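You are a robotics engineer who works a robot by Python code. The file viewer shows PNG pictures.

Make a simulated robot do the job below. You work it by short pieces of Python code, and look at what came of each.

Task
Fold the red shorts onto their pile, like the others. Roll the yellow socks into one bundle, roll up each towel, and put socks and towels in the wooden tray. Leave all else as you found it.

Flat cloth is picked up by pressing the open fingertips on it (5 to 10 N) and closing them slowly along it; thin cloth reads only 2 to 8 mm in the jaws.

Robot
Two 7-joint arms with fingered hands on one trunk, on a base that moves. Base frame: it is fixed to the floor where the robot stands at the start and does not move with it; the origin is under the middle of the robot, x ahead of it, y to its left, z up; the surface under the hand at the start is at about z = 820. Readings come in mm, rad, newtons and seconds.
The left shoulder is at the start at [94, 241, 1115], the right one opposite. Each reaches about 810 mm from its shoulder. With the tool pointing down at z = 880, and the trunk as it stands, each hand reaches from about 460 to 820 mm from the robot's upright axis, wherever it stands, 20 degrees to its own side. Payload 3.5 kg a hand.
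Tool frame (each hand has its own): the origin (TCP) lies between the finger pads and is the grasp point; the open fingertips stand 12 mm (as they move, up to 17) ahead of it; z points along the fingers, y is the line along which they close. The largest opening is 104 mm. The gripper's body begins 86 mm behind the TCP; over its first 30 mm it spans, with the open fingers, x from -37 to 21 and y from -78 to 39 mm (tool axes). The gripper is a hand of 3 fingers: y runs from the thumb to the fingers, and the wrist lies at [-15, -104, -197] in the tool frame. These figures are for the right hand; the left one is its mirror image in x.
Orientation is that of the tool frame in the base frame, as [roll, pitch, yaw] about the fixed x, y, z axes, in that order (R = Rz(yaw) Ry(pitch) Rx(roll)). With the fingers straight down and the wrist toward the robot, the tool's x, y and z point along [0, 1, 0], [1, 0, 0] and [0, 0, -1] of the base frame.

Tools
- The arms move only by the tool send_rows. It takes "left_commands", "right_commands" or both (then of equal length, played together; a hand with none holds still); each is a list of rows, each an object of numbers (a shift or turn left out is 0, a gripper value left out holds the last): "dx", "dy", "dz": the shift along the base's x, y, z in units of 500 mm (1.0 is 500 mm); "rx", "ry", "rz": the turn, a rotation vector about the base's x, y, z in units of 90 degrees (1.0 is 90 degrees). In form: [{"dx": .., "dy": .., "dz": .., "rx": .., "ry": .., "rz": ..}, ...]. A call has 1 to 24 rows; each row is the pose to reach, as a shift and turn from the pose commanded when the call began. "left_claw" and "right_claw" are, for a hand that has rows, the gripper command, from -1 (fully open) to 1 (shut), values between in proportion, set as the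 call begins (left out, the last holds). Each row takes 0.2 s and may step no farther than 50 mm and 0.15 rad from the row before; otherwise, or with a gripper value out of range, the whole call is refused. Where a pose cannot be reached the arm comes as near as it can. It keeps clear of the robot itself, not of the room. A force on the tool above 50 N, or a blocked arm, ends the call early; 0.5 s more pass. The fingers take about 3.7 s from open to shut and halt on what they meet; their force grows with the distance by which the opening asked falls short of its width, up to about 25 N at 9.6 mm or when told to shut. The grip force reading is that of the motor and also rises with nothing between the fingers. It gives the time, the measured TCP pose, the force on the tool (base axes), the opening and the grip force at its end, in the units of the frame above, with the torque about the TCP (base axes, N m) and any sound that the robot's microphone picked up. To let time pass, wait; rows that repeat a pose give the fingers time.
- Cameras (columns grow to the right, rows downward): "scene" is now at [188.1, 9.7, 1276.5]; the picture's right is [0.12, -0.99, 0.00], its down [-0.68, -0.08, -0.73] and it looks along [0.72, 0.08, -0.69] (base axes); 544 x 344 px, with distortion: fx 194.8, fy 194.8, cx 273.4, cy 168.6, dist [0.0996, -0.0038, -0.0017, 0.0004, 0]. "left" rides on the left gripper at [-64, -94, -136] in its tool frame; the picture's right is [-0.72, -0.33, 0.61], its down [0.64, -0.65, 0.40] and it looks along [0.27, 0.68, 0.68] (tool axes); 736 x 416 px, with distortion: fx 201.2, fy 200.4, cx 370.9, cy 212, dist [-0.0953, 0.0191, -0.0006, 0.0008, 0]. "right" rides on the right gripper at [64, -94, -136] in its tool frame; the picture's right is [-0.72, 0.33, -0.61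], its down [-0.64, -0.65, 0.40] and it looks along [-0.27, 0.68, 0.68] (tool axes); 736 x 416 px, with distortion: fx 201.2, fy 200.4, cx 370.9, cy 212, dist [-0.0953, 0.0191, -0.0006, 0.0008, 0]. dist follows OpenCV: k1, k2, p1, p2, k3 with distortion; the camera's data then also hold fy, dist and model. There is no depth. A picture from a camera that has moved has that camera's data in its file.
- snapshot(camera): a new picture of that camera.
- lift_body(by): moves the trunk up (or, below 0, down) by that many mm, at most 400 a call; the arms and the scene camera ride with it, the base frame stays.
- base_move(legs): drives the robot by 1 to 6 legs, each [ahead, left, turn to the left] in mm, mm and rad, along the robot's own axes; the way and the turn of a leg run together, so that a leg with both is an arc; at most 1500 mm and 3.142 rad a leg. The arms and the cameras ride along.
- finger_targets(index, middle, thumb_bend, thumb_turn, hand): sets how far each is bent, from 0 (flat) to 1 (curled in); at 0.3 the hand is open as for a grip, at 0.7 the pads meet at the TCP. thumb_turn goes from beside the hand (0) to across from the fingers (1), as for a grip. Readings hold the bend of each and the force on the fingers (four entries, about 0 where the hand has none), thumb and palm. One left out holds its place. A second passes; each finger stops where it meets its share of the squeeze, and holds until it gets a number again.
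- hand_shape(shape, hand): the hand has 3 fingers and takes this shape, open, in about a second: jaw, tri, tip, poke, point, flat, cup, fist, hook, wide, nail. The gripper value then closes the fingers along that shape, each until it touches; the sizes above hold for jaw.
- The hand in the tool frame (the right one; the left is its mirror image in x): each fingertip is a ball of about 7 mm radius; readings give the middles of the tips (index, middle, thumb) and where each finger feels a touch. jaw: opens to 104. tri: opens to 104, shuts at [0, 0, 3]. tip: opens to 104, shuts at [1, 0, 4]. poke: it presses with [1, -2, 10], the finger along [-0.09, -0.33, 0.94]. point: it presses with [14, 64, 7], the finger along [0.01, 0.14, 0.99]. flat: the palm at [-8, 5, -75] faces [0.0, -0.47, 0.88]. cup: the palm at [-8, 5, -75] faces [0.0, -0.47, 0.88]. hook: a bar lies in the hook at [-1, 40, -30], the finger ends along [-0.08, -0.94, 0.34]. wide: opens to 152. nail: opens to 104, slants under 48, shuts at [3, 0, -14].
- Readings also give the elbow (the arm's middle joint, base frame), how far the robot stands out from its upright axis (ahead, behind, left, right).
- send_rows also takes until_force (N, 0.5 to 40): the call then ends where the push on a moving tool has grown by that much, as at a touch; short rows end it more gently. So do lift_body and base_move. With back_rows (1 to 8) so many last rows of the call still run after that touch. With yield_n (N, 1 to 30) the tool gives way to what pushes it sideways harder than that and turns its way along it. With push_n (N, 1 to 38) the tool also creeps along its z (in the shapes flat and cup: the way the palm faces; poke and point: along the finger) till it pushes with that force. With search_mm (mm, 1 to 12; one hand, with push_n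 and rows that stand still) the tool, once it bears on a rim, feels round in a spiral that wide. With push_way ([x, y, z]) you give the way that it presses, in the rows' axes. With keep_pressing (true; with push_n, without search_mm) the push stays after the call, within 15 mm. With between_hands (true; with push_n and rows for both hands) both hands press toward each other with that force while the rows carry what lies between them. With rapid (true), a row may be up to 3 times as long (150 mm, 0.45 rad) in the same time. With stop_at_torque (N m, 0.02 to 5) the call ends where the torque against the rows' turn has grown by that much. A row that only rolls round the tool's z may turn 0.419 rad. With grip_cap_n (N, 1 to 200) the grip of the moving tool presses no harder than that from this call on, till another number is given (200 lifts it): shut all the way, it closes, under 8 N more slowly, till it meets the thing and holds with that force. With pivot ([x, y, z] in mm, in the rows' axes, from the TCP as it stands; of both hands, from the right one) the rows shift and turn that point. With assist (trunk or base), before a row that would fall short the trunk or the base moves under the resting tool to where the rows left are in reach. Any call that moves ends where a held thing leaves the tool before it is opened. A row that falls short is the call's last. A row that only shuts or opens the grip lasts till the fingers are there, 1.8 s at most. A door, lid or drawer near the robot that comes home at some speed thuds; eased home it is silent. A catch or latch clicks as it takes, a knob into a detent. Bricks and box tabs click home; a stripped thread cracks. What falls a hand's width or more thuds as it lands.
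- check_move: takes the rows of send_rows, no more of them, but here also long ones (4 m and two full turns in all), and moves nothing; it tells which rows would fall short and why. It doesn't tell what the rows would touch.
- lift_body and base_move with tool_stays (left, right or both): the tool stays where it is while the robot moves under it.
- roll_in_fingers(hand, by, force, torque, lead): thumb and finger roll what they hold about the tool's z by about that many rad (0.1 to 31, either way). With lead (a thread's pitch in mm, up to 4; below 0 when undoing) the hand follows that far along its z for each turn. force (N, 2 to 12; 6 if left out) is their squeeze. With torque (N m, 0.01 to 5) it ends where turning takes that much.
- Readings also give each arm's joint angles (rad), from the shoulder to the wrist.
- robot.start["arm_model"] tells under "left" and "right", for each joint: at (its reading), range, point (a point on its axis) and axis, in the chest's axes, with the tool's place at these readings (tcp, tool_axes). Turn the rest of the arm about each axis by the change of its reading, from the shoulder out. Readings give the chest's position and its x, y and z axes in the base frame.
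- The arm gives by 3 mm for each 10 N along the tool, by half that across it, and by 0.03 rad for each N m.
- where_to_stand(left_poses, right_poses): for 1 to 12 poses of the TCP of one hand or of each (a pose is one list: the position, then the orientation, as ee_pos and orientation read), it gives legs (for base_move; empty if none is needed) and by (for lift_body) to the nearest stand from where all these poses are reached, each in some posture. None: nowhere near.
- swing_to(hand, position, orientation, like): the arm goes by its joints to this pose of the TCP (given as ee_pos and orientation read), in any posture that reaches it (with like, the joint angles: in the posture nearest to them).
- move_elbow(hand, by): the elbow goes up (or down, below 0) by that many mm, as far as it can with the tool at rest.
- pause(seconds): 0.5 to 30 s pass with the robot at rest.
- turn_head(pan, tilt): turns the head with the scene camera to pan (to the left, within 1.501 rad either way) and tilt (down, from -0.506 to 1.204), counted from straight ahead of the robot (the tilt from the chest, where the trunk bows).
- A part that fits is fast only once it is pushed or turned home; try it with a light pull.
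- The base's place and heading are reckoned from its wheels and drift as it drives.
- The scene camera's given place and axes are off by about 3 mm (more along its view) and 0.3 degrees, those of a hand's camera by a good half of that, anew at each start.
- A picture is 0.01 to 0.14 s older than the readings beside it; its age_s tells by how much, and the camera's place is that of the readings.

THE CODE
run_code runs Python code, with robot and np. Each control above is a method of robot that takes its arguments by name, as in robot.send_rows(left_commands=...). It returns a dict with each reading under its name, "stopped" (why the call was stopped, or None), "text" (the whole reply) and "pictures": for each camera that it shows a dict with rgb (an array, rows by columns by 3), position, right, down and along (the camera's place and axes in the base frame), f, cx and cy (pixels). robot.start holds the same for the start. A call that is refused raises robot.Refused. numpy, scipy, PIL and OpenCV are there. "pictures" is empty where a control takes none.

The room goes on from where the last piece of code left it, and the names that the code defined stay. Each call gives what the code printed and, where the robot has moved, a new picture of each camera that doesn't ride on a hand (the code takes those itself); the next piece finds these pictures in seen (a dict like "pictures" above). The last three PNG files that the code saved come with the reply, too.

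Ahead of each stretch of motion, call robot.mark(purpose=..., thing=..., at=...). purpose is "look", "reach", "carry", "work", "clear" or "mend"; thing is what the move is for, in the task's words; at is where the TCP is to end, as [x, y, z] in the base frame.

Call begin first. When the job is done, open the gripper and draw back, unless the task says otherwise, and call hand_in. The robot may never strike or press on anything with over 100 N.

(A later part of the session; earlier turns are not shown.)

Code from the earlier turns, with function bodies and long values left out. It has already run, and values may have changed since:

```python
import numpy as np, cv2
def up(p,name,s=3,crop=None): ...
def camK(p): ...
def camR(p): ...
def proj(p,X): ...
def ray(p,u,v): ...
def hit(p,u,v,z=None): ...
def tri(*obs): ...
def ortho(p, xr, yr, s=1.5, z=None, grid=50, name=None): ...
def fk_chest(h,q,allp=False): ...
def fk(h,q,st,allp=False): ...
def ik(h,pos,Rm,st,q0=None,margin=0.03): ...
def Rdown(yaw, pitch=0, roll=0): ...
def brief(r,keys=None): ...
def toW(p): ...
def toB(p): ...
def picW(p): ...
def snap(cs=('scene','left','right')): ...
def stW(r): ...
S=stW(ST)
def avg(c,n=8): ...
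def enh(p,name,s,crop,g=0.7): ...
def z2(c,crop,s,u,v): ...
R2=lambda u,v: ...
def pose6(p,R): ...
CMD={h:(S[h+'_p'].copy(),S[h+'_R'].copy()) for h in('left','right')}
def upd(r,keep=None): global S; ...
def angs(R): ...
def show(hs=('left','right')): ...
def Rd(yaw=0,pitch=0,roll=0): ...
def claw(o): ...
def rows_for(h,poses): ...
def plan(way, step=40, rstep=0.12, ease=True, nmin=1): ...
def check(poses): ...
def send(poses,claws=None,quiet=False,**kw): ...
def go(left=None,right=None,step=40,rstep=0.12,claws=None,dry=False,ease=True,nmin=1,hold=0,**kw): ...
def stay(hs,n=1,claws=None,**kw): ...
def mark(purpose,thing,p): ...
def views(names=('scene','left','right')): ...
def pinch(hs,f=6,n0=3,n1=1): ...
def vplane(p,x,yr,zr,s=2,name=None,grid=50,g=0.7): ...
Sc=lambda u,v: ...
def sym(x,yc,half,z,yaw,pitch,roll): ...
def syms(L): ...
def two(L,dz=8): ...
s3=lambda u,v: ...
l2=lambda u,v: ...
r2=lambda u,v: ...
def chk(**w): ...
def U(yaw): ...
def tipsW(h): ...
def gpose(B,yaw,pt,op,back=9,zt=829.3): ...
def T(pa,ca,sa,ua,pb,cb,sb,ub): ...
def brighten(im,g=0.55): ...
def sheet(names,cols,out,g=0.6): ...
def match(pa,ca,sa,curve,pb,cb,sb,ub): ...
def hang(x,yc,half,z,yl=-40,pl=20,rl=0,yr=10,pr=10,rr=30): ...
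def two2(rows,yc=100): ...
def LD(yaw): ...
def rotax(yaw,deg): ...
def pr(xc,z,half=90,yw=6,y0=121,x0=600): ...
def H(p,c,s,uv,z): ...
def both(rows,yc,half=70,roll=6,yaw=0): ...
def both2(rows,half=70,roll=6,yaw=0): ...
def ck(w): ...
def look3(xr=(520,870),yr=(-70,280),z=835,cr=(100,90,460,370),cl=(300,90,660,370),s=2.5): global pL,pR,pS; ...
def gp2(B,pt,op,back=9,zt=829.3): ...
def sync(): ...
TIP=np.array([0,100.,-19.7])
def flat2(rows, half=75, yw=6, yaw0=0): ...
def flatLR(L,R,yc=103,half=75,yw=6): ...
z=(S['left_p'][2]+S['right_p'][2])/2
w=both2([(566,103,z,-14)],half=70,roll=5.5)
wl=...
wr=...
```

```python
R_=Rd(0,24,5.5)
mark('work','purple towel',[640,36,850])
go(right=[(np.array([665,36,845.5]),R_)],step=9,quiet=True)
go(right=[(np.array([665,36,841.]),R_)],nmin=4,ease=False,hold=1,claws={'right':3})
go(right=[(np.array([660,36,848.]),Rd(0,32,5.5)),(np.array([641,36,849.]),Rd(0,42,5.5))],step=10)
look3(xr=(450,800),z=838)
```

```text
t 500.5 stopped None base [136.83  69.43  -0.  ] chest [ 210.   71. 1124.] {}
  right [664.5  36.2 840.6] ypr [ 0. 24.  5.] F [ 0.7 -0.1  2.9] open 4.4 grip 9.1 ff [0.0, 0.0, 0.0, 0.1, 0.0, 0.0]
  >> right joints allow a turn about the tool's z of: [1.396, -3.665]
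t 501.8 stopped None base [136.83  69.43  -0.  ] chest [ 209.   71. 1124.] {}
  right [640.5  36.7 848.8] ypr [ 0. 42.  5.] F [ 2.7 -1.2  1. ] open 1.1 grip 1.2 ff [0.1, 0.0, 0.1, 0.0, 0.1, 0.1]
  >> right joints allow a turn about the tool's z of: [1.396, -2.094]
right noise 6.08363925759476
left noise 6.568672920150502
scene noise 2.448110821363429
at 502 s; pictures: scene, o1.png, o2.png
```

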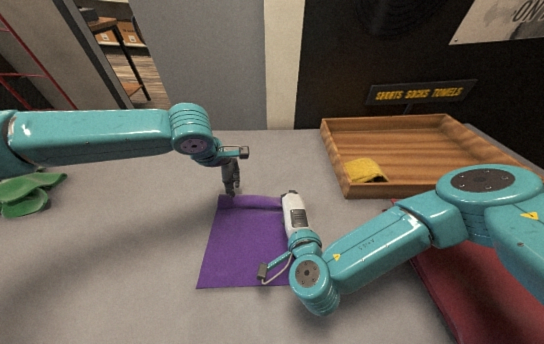

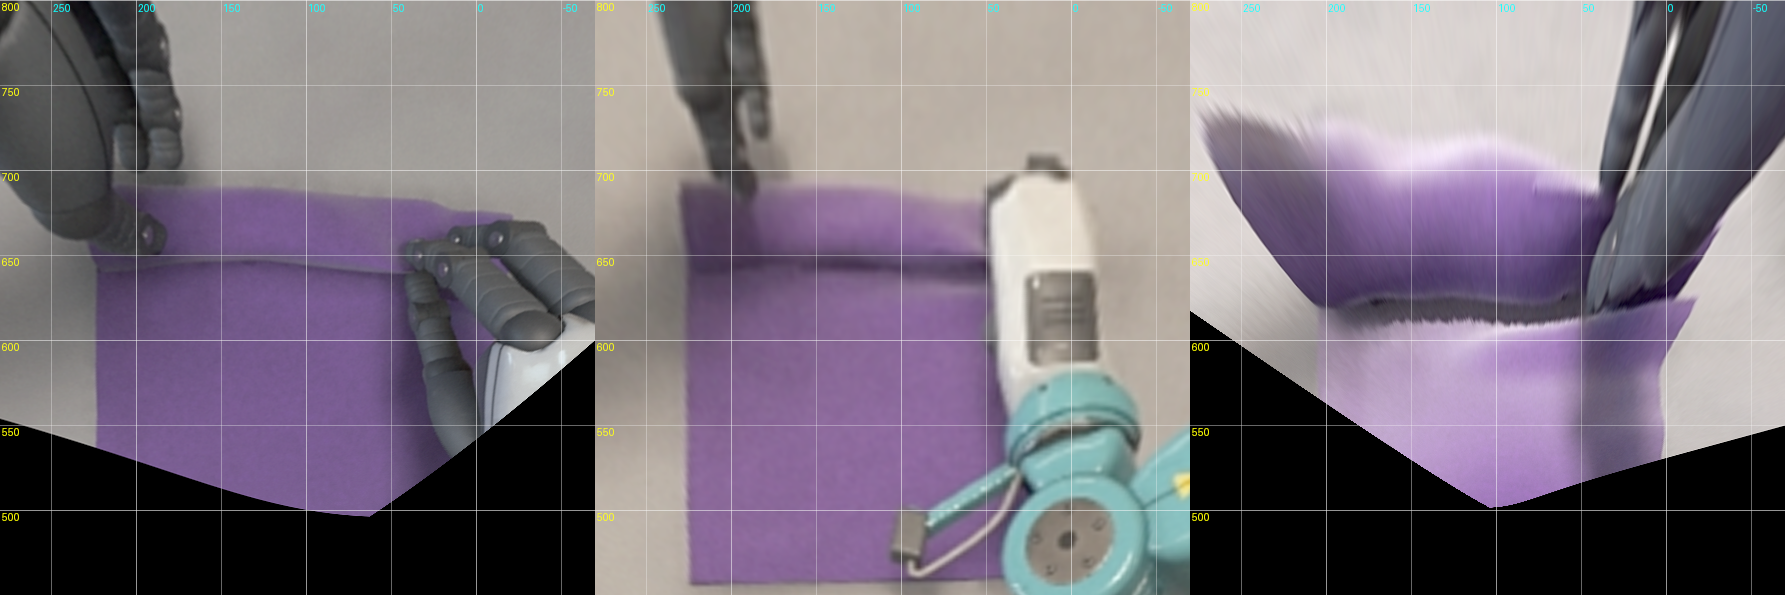

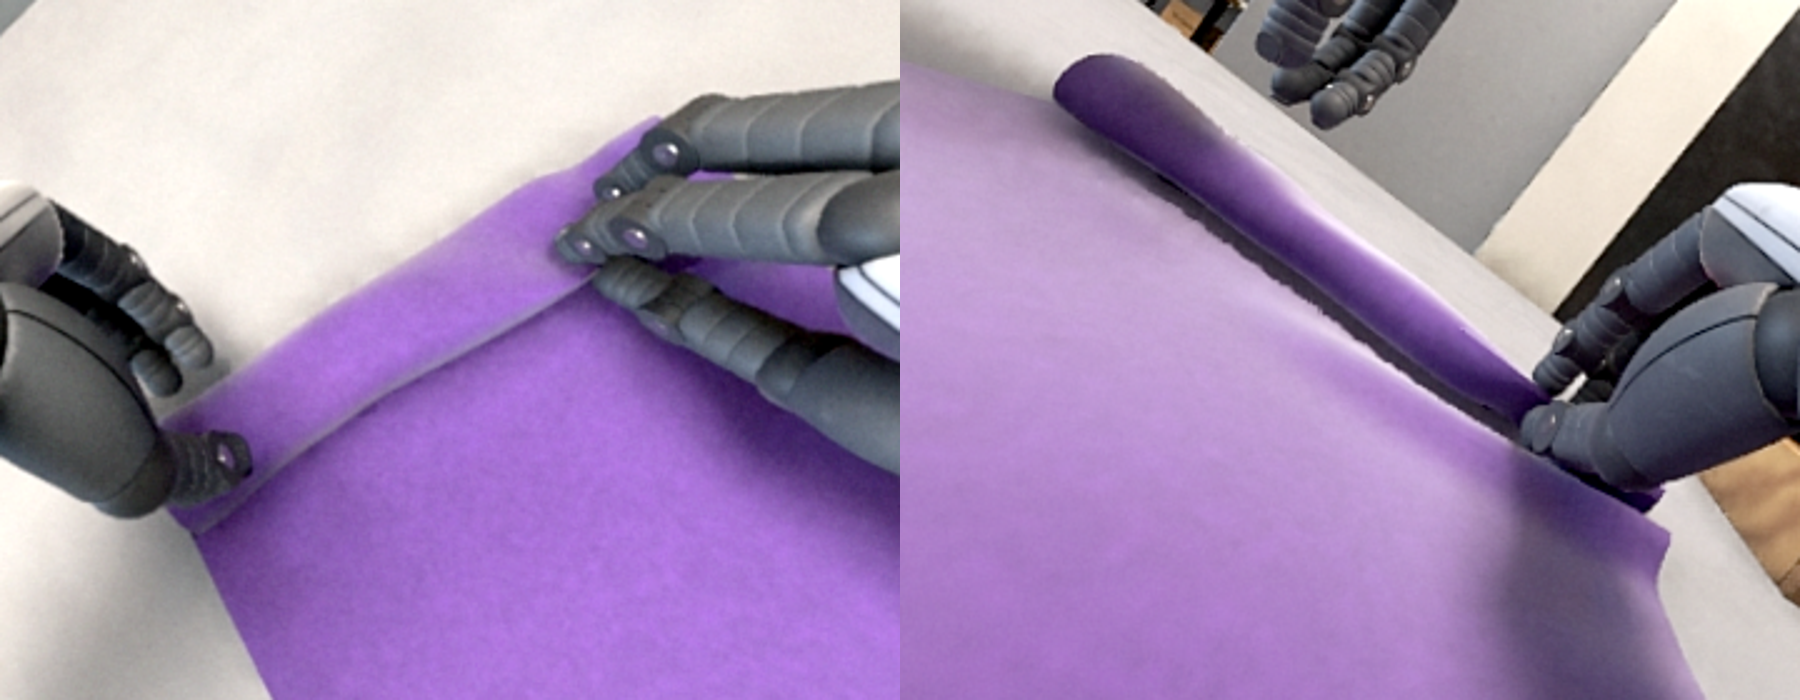

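```python
sync()
pr_,Rr=CMD['right']
mark('clear','purple towel',pr_+[-32,0,18])
go(right=[(pr_+[-1,0,4],Rr)],claws={'right':20},hold=1,quiet=True)
go(right=[(pr_+[-16,0,7],Rr),(pr_+[-30,0,18],Rd(0,38,5.5))],step=16,quiet=True,ease=False)
wr=[(np.array([625,36,885.]),Rd(0,18,5.5)),(np.array([672,37,868.]),Rd(0,-12,5.5))]
wl=[(np.array([676,178,878.]),Rd(0,-13,-5.5)),(np.array([682,177,868.]),Rd(0,-12,-5.5))]
mark('reach','purple towel',wr[-1][0])
go(left=wl,right=wr,step=22,rstep=0.14,claws={'left':21,'right':21})
look3(xr=(450,800),z=838)
```

```text
t 505.8 stopped None base [136.83  69.43  -0.  ] chest [ 209.   71. 1124.] {}
  left [682.3 177.3 867.2] ypr [  0. -12.  -5.] F [ 0.  -0.6  1.5] open 21.1 grip 0.1 ff [0.0, 0.1, 0.0, 0.1, 0.0, 0.0]
  right [672.6  36.6 867.7] ypr [  0. -12.   6.] F [-0.4  0.   0. ] open 19.8 grip 0.0 ff [0.0, 0.0, 0.0, 0.0, 0.1, 0.0]
  >> left joints allow a turn about the tool's z of: [2.269, -2.094]
  >> right joints allow a turn about the tool's z of: [1.745, -2.269]
right noise 4.96613712374582
left noise 2.0780422589186176
scene noise 2.446391928864569
at 506 s; pictures: scene, o1.png, o2.png
```

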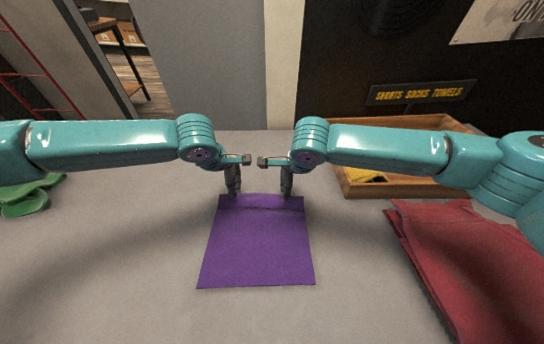

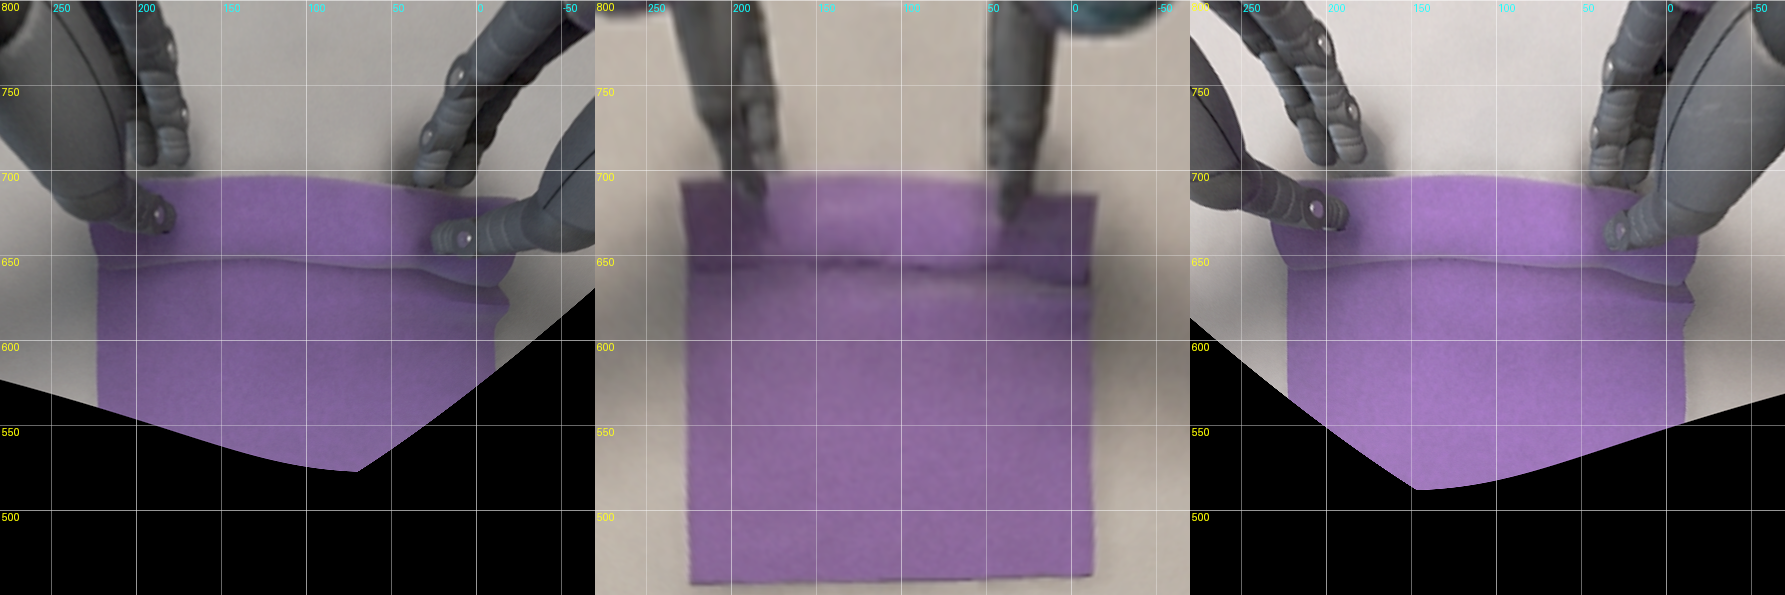

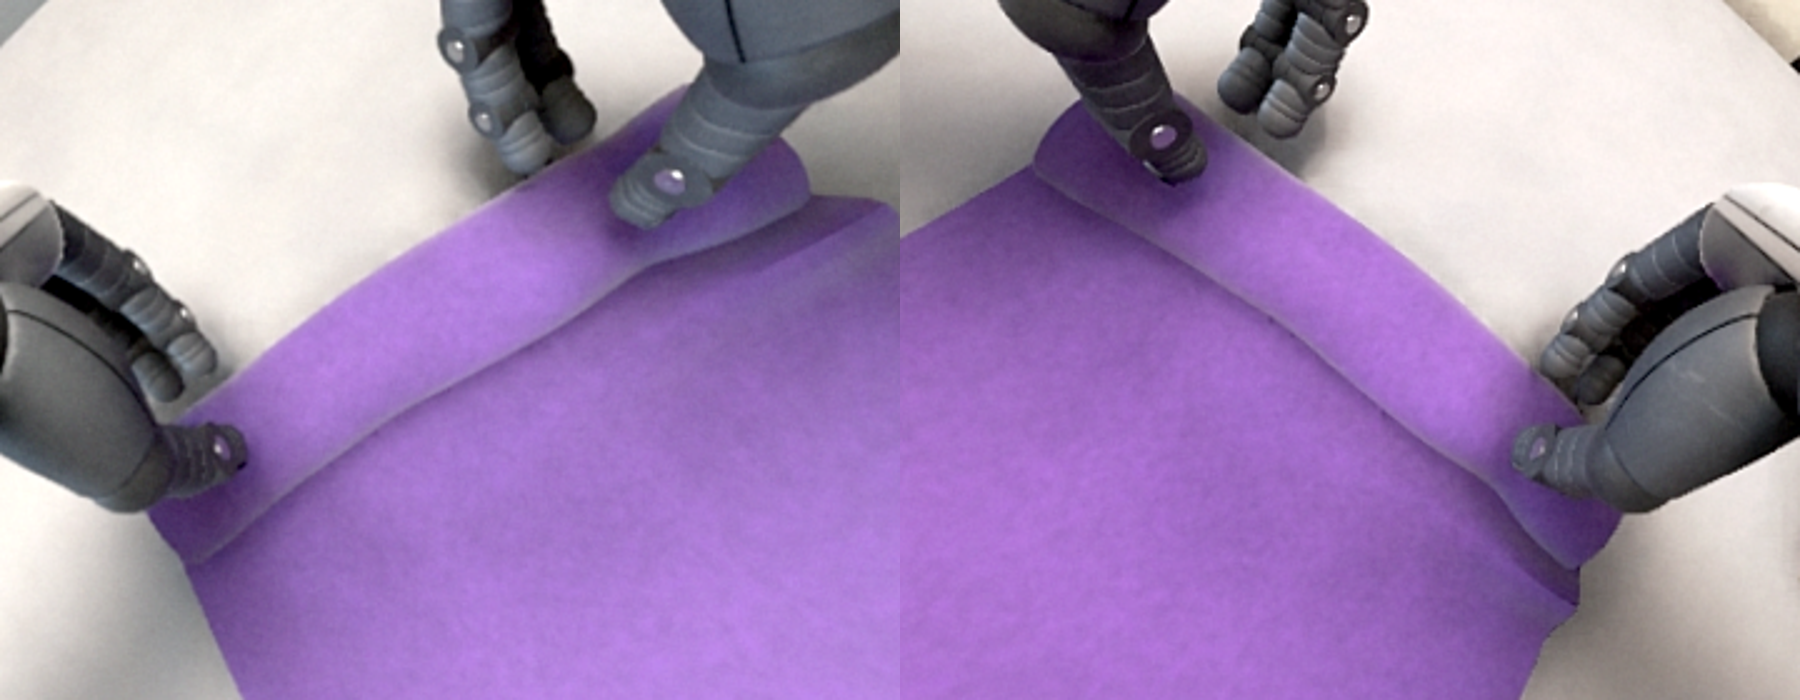

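```python
def LR(rows,yl=177,yr=37,roll=5.5,yaw=0):
    wl=[];wr=[]
    for xl,xr,z,pt in rows:
        wl.append((np.array([xl,yl,z],float),Rd(yaw,pt,-roll))); wr.append((np.array([xr,yr,z],float),Rd(yaw,pt,roll)))
    return dict(left=wl,right=wr)
sync()
mark('work','purple towel',[679,177,837])
go(**LR([(688,682,850,-12),(687,681,837.3,-12)]),step=8)
print(tipsW('left').round(1),tipsW('right').round(1))
go(**LR([(679.5,673.5,837.3,-28)]),nmin=4,ease=False,hold=1,claws={'left':2,'right':2})
print(tipsW('left').round(1),tipsW('right').round(1))
look3(xr=(450,800),z=838)
```

```text
t 507.5 stopped None base [136.83  69.43  -0.  ] chest [ 210.   71. 1123.] {}
  left [686.7 176.2 838.1] ypr [ -0. -12.  -5.] F [ 0.4 -0.1  1.2] open 21.1 grip 0.0 ff [0.1, 0.0, 0.1, 0.0, 0.0, 0.0]
  right [680.7  36.7 837.1] ypr [  0. -12.   6.] F [0.4 0.1 1.4] open 20.0 grip 0.1 ff [0.1, 0.0, 0.0, 0.1, 0.0, 0.0]
  >> left joints allow a turn about the tool's z of: [2.094, -1.92]
  >> right joints allow a turn about the tool's z of: [1.571, -2.094]
[[703.7 169.9 830.8]
 [703.3 186.3 829.7]
 [668.6 175.4 838.4]] [[696.6  43.5 830.1]
 [697.7  26.6 828.4]
 [662.2  36.2 837.7]]
t 509.0 stopped None base [136.83  69.43  -0.  ] chest [ 209.   71. 1125.] {}
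  left [679.7 176.4 837.9] ypr [  0. -28.  -5.] F [ 0.4 -0.1  2. ] open 0.0 grip 25.6 ff [0.1, 0.1, 0.0, 0.1, 0.0, 0.0]
  right [673.2  36.8 836.7] ypr [  0. -28.   6.] F [-0.   0.1  0.1] open 0.0 grip 24.9 ff [0.0, 0.1, 0.0, 0.0, 0.0, 0.1]
  >> left joints allow a turn about the tool's z of: [1.571, -1.396]
  >> right joints allow a turn about the tool's z of: [1.222, -1.571]
[[681.2 169.4 833.4]
 [680.2 187.8 831.6]
 [667.7 175.7 838.1]] [[674.6  44.1 832. ]
 [674.1  25.6 830.3]
 [659.3  37.3 839.5]]
right noise 6.094541483765329
left noise 6.714258030239688
scene noise 2.44733954628363
at 509 s; pictures: scene, o1.png, o2.png
```

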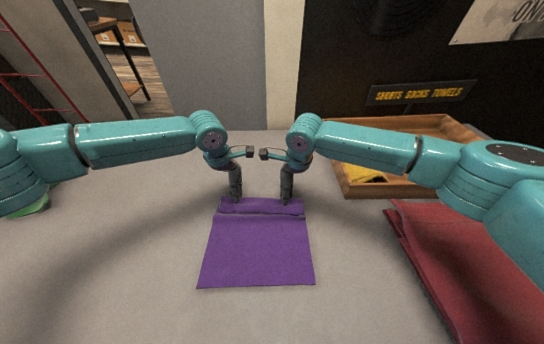

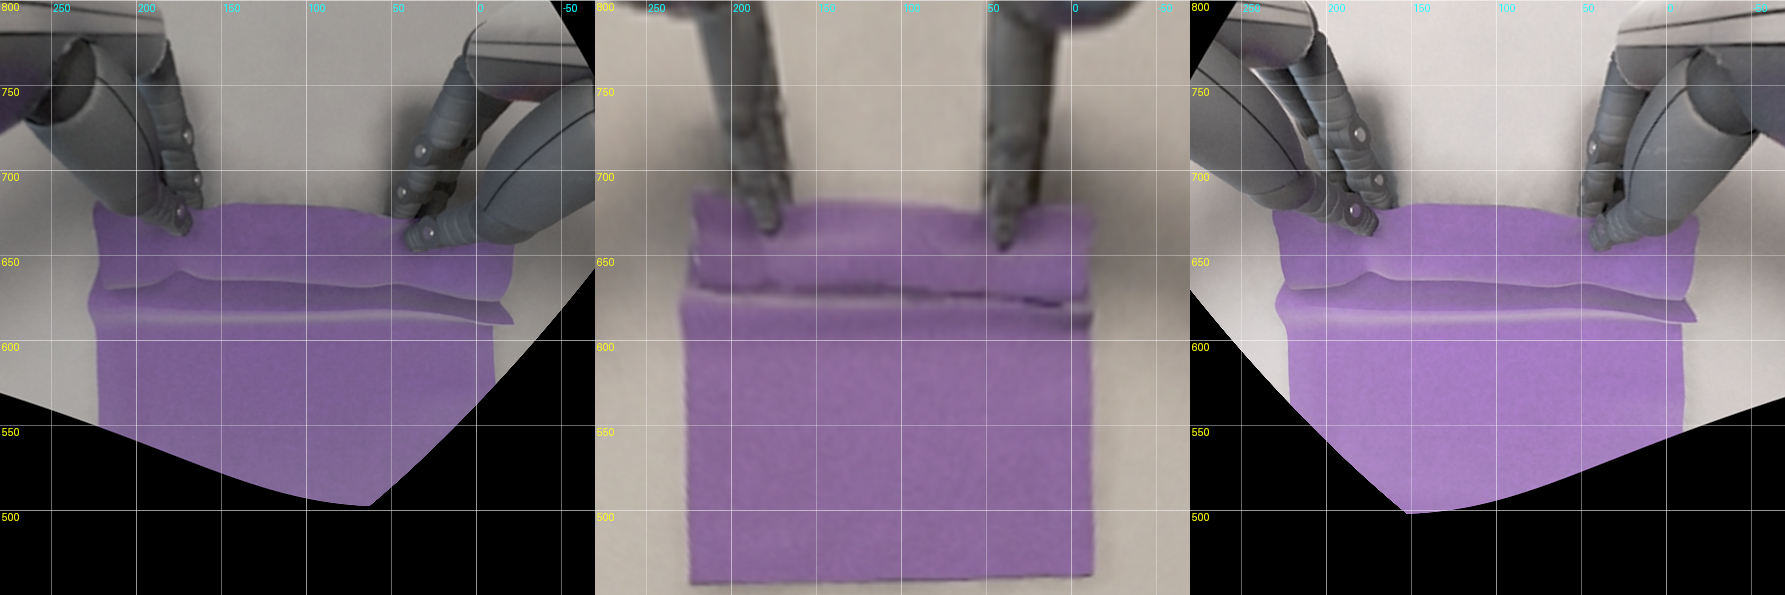

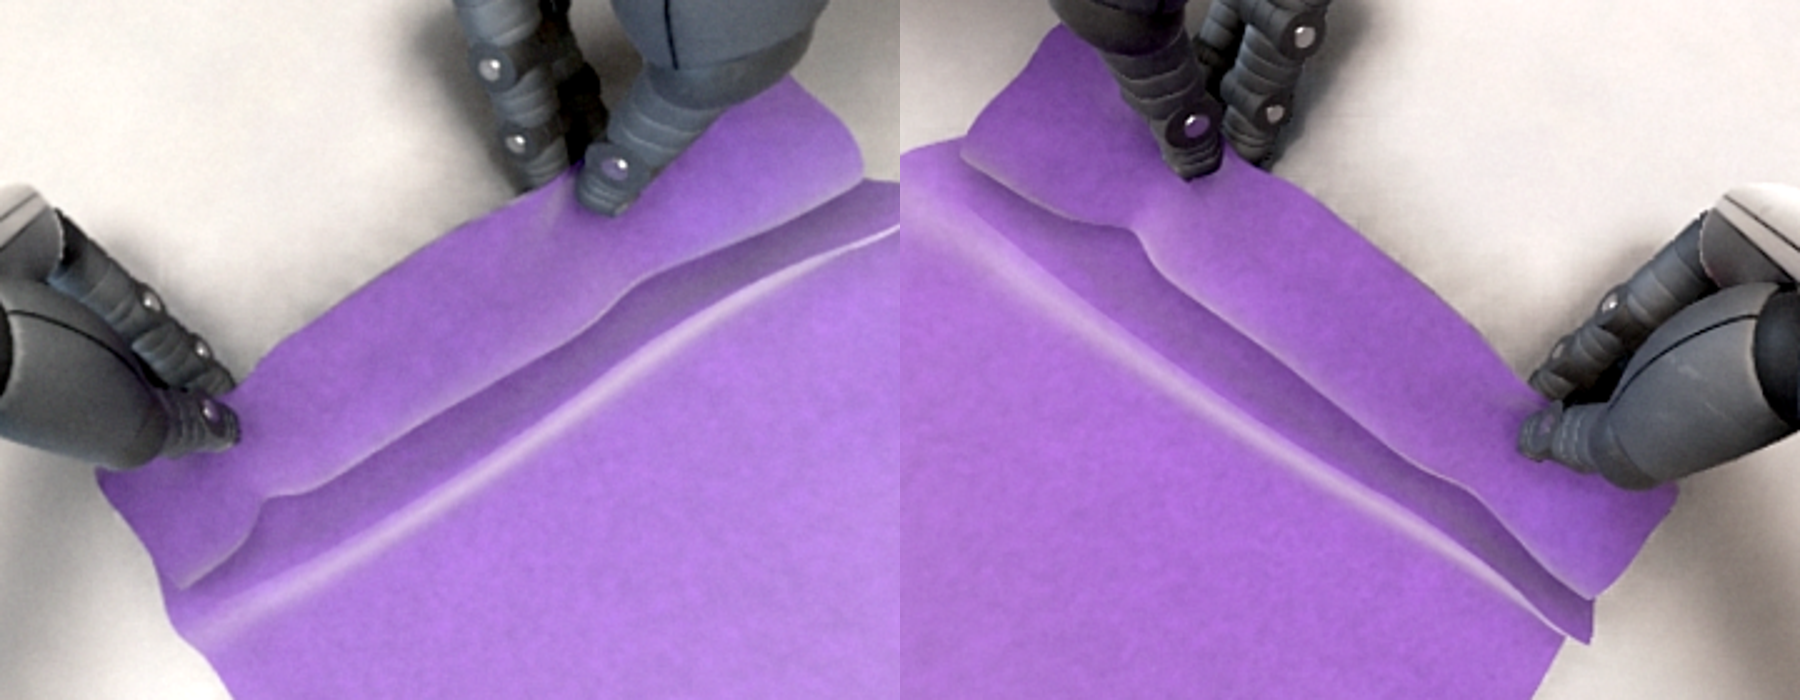

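```python
sync()
go(**LR([(683,678,856,-18),(703,700,878,5),(724,723,876,30)]),step=14,rstep=0.12)
look3(xr=(450,800),z=838)
```

```text
t 511.7 stopped None base [136.83  69.43  -0.  ] chest [ 209.   71. 1124.] {}
  left [723.6 177.1 876.3] ypr [-0. 30. -6.] F [ 0.1 -1.1 -1.9] open 0.0 grip 24.8 ff [0.1, 0.1, 0.1, 0.0, 0.1, 0.0]
  right [723.   37.2 876.3] ypr [-0. 30.  6.] F [ 0.6 -0.2  0.4] open 0.0 grip 25.5 ff [0.0, 0.0, 0.0, 0.0, 0.0, 0.1]
  >> left joints allow a turn about the tool's z of: [6.109, -1.571]
  >> right joints allow a turn about the tool's z of: [1.571, -6.283]
right noise 9.51429025571349
left noise 1.9756882751532887
scene noise 2.441812371751026
at 512 s; pictures: scene, o1.png, o2.png
```

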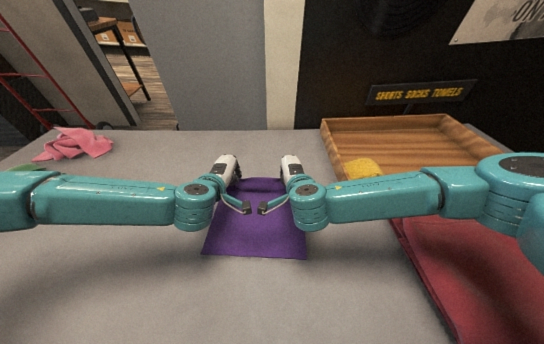

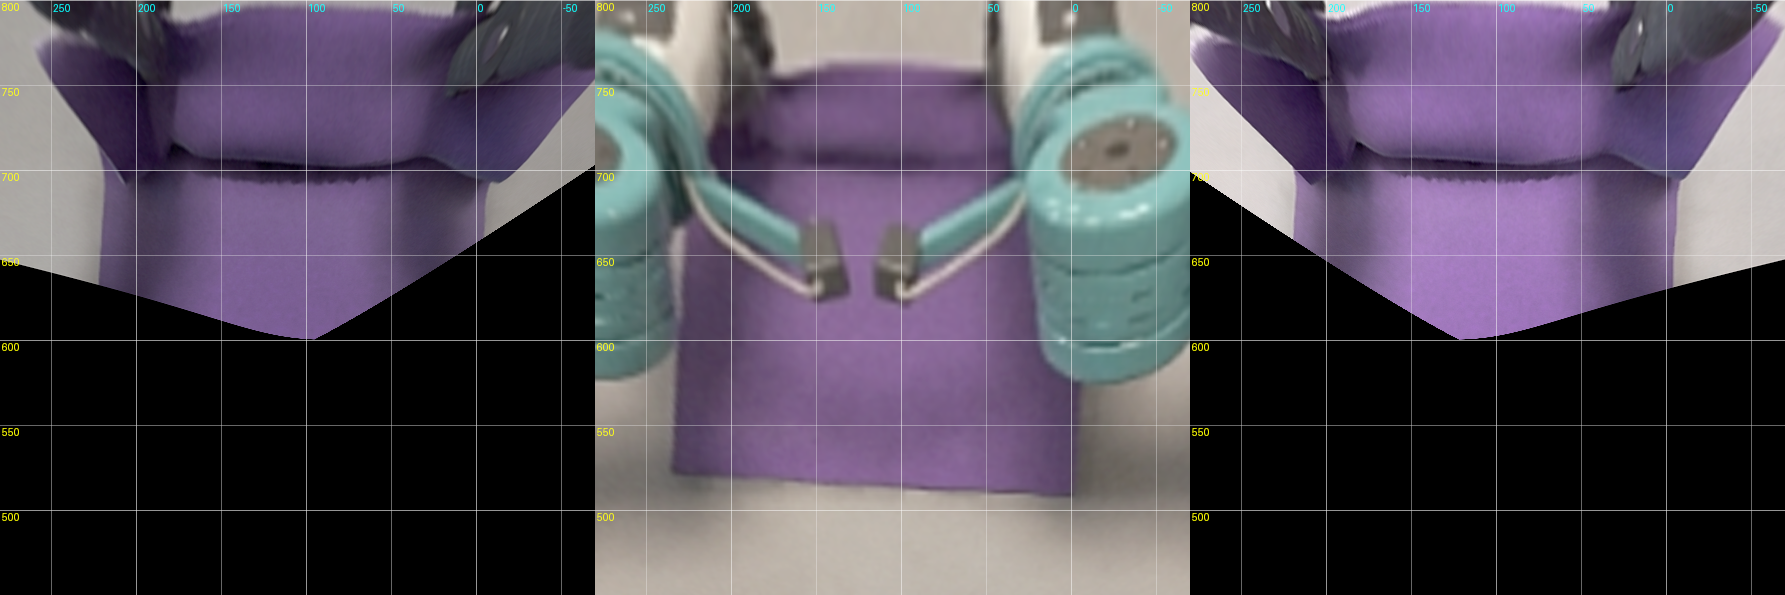

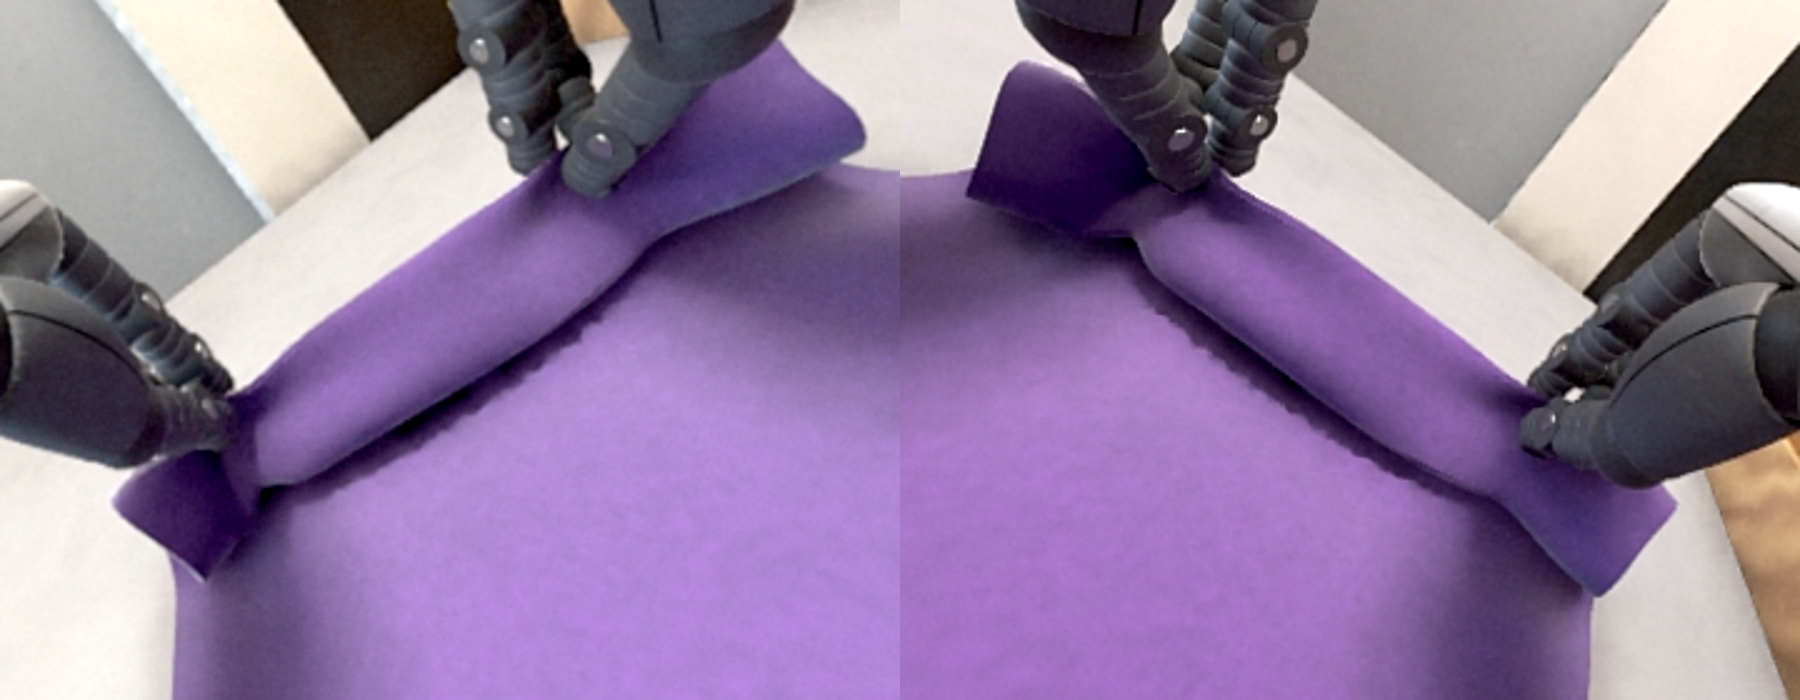

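```python
go(**LR([(700,699,876,38),(678,676,864,43),(666,663,851,45)]),step=12,rstep=0.12)
def release(up=True):
    sync()
    L,R=CMD['left'],CMD['right']
    mark('clear','purple towel' if 'THING' not in globals() else THING,L[0]+[-30,0,18])
    go(left=[(L[0]+[-1,0,4],L[1])],right=[(R[0]+[-1,0,4],R[1])],claws={'left':20,'right':20},hold=1,quiet=True)
    rr=rotax(0,7)
    go(left=[(L[0]+[-16,0,7],L[1]),(L[0]+[-30,0,18],rr@L[1])],right=[(R[0]+[-16,0,7],R[1]),(R[0]+[-30,0,18],rr@R[1])],step=16,quiet=True,ease=False)
THING='purple towel'
look3(xr=(450,800),z=838)
```

```text
t 513.4 stopped None base [136.83  69.43  -0.  ] chest [ 210.   71. 1124.] {}
  left [665.5 176.8 851.5] ypr [-0. 45. -6.] F [ 1.1 -0.6 -2. ] open 0.0 grip 25.3 ff [0.1, 0.1, 0.0, 0.1, 0.0, 0.1]
  right [662.8  37.3 851.2] ypr [-0. 45.  6.] F [ 2.4 -0.4  1. ] open 0.0 grip 24.5 ff [0.0, 0.0, 0.1, 0.0, 0.1, 0.0]
  >> left joints allow a turn about the tool's z of: [1.92, -1.745]
  >> right joints allow a turn about the tool's z of: [1.571, -2.094]
right noise 3.7275085789437012
left noise 3.901894117544593
scene noise 2.435255642954856
at 513 s; pictures: scene, o1.png, o2.png
```

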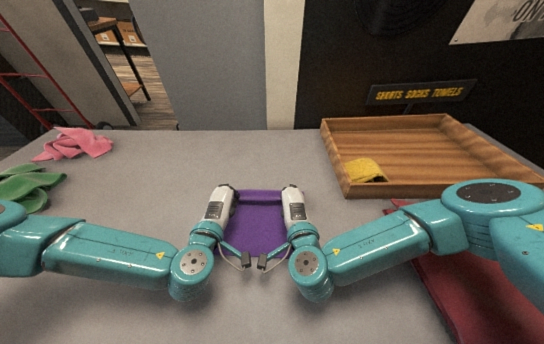

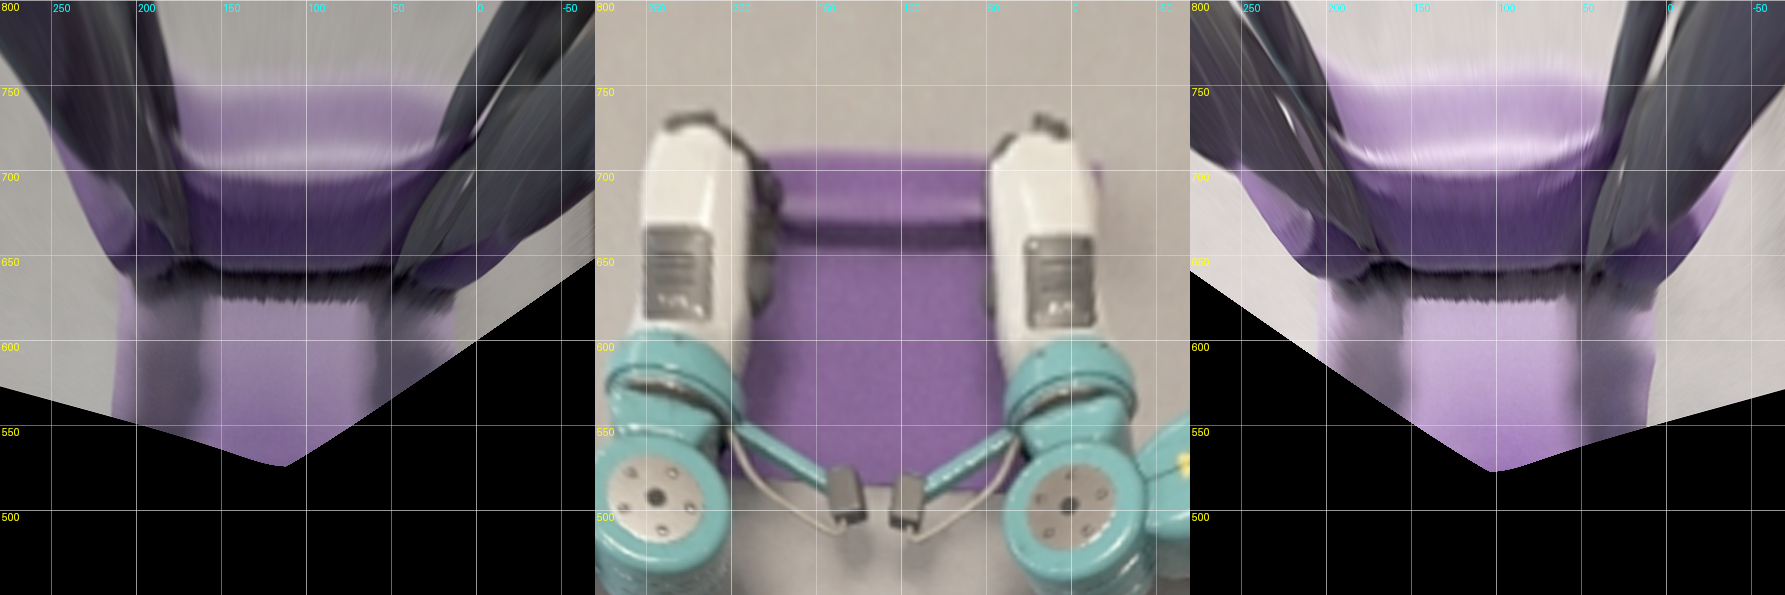

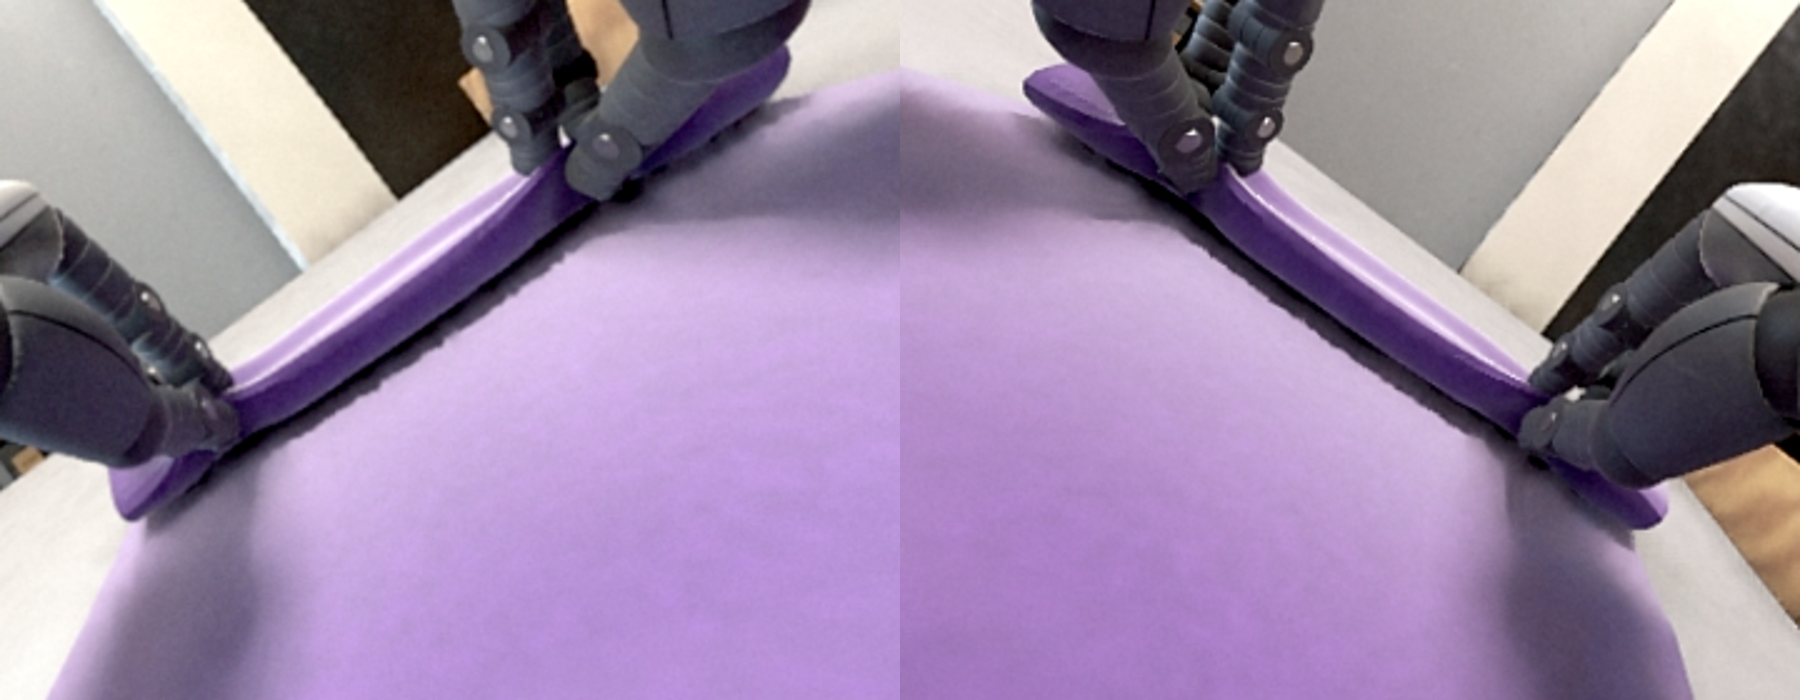

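```python
release()
w=LR([(650,648,888,18),(697,693,872,-12)])
mark('reach','purple towel',w['left'][-1][0])
go(**w,step=22,rstep=0.14,claws={'left':24,'right':24})
look3(xr=(450,800),z=838)
```

```text
t 517.6 stopped None base [136.83  69.43  -0.  ] chest [ 210.   71. 1124.] {}
  left [697.  177.1 871.8] ypr [  0. -12.  -5.] F [0.7 0.1 1.3] open 23.5 grip 0.0 ff [0.1, 0.1, 0.1, 0.0, 0.0, 0.0]
  right [693.2  37.1 872.6] ypr [ -0. -12.   5.] F [-0.4  0.1 -0.2] open 24.6 grip 0.0 ff [0.0, 0.0, 0.0, 0.0, 0.0, 0.0]
  >> left joints allow a turn about the tool's z of: [2.094, -1.92]
  >> right joints allow a turn about the tool's z of: [1.571, -2.094]
right noise 6.393660291248606
left noise 2.4040170795011147
scene noise 2.43250363372093
at 518 s; pictures: scene, o1.png, o2.png
```

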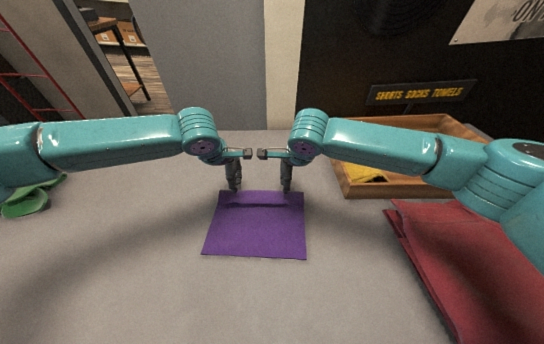

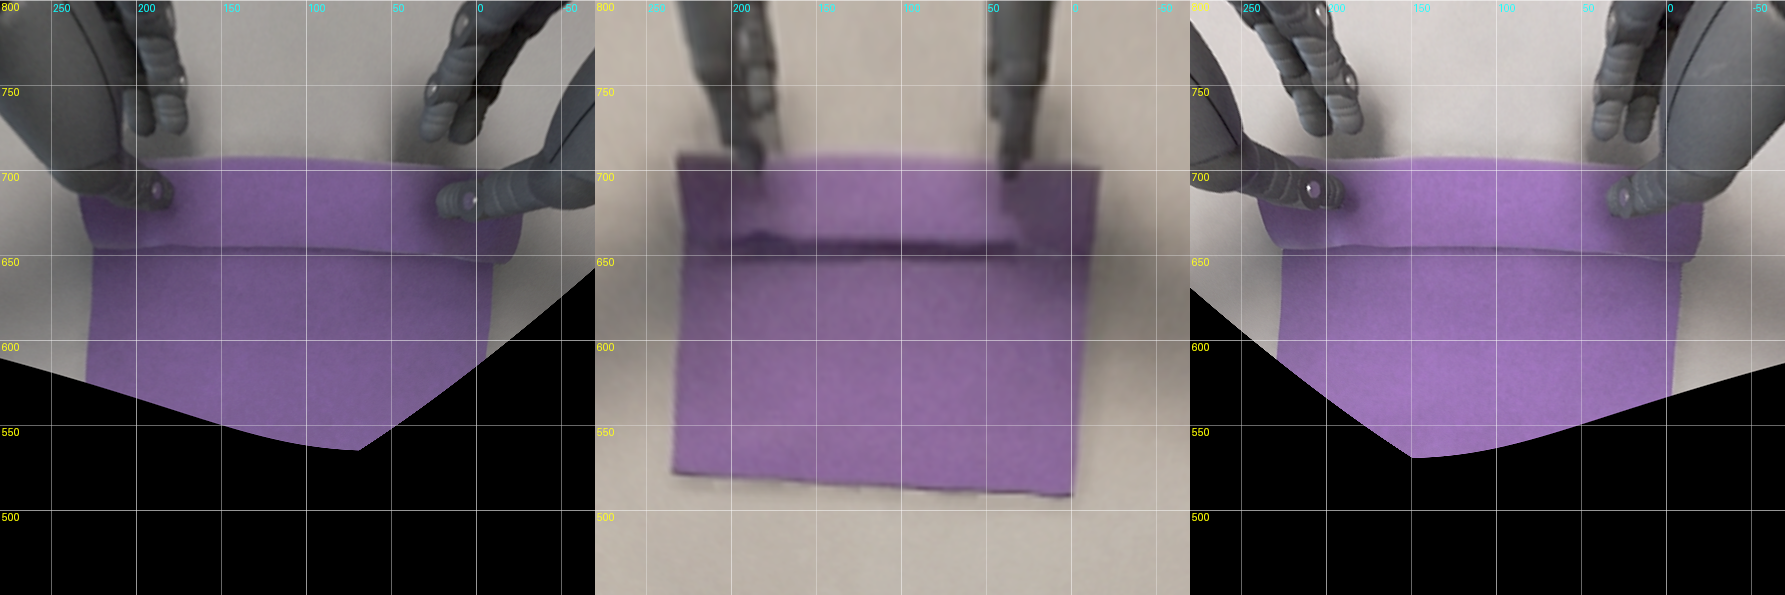

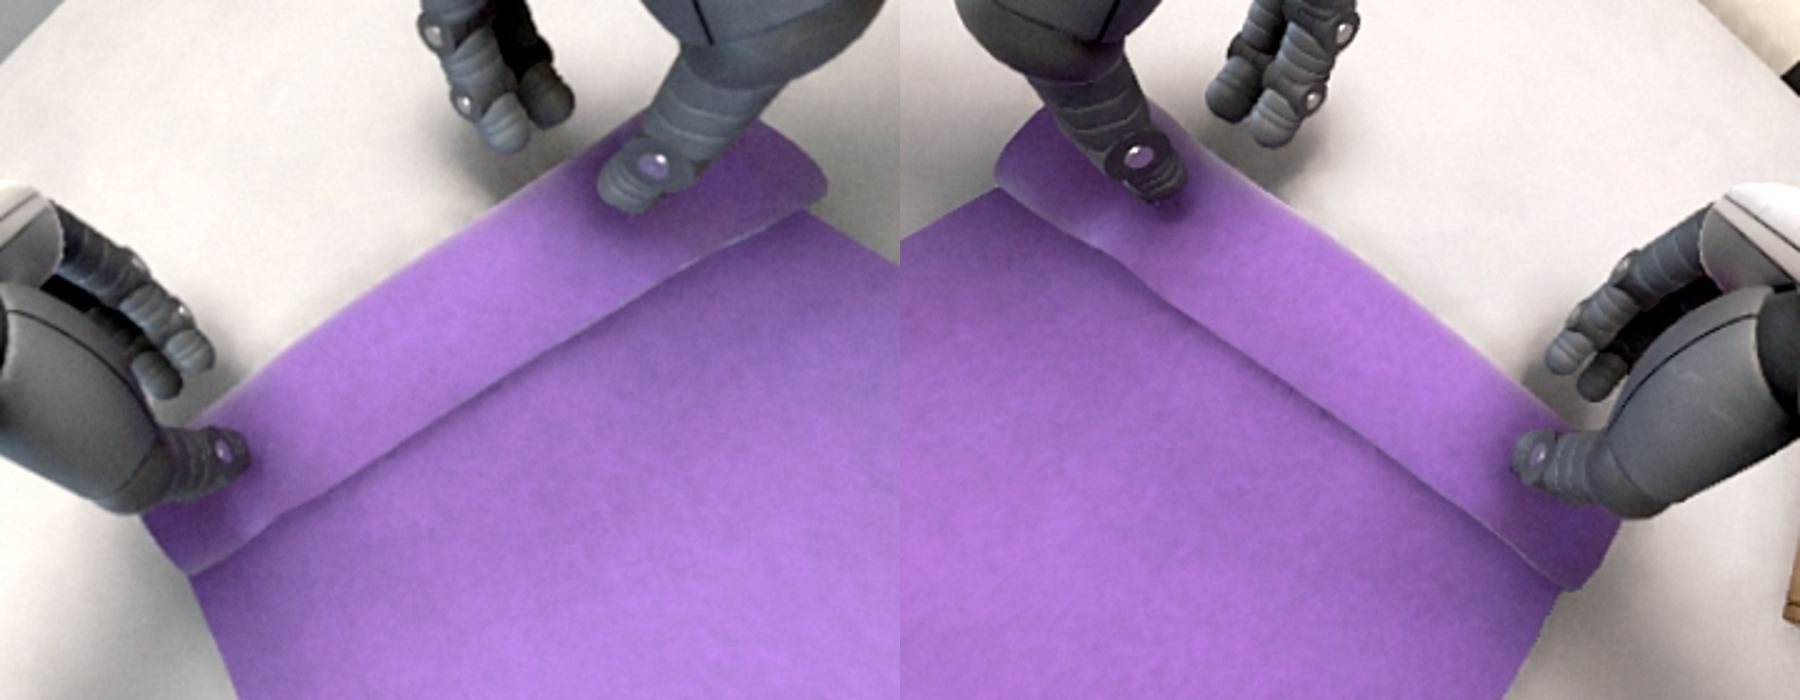

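```python
def grip(Bl,Br,yl,yr,yaw,op=5,zc=838.2,dx=0):
    sync()
    mark('work',THING,[Bl-18,yl,zc])
    go(**LR([(Bl-8,Br-8,853,-14),(Bl-9,Br-9,zc,-14)],yl,yr,yaw=yaw),step=9,quiet=True)
    go(**LR([(Bl-17+dx,Br-17+dx,zc,-28)],yl,yr,yaw=yaw),nmin=4,ease=False,hold=1,claws={'left':op,'right':op})
    print(tipsW('left').round(1),tipsW('right').round(1))
grip(706,702,179,39,-2)
look3(xr=(450,800),z=838)
```

```text
t 520.3 stopped None base [136.83  69.43  -0.  ] chest [ 209.   71. 1125.] {}
  left [689.  179.5 837.8] ypr [ -2. -28.  -6.] F [ 1.2 -0.3  2.6] open 5.3 grip 6.1 ff [0.0, 0.1, 0.0, 0.0, 0.0, 0.0]
  right [684.5  38.6 837.3] ypr [ -2. -28.   6.] F [0.1 0.6 0.6] open 5.7 grip 6.7 ff [0.0, 0.0, 0.0, 0.0, 0.0, 0.0]
  >> left joints allow a turn about the tool's z of: [1.571, -1.396]
  >> right joints allow a turn about the tool's z of: [1.047, -1.571]
[[694.1 173.  831.5]
 [693.9 190.4 830.7]
 [681.2 178.9 839.4]] [[689.   44.5 830.7]
 [688.7  27.8 829.6]
 [675.1  38.9 840.5]]
right noise 2.6638349620261983
left noise 3.3505195268952064
scene noise 2.442546240880073
at 520 s; pictures: scene, o1.png, o2.png
```

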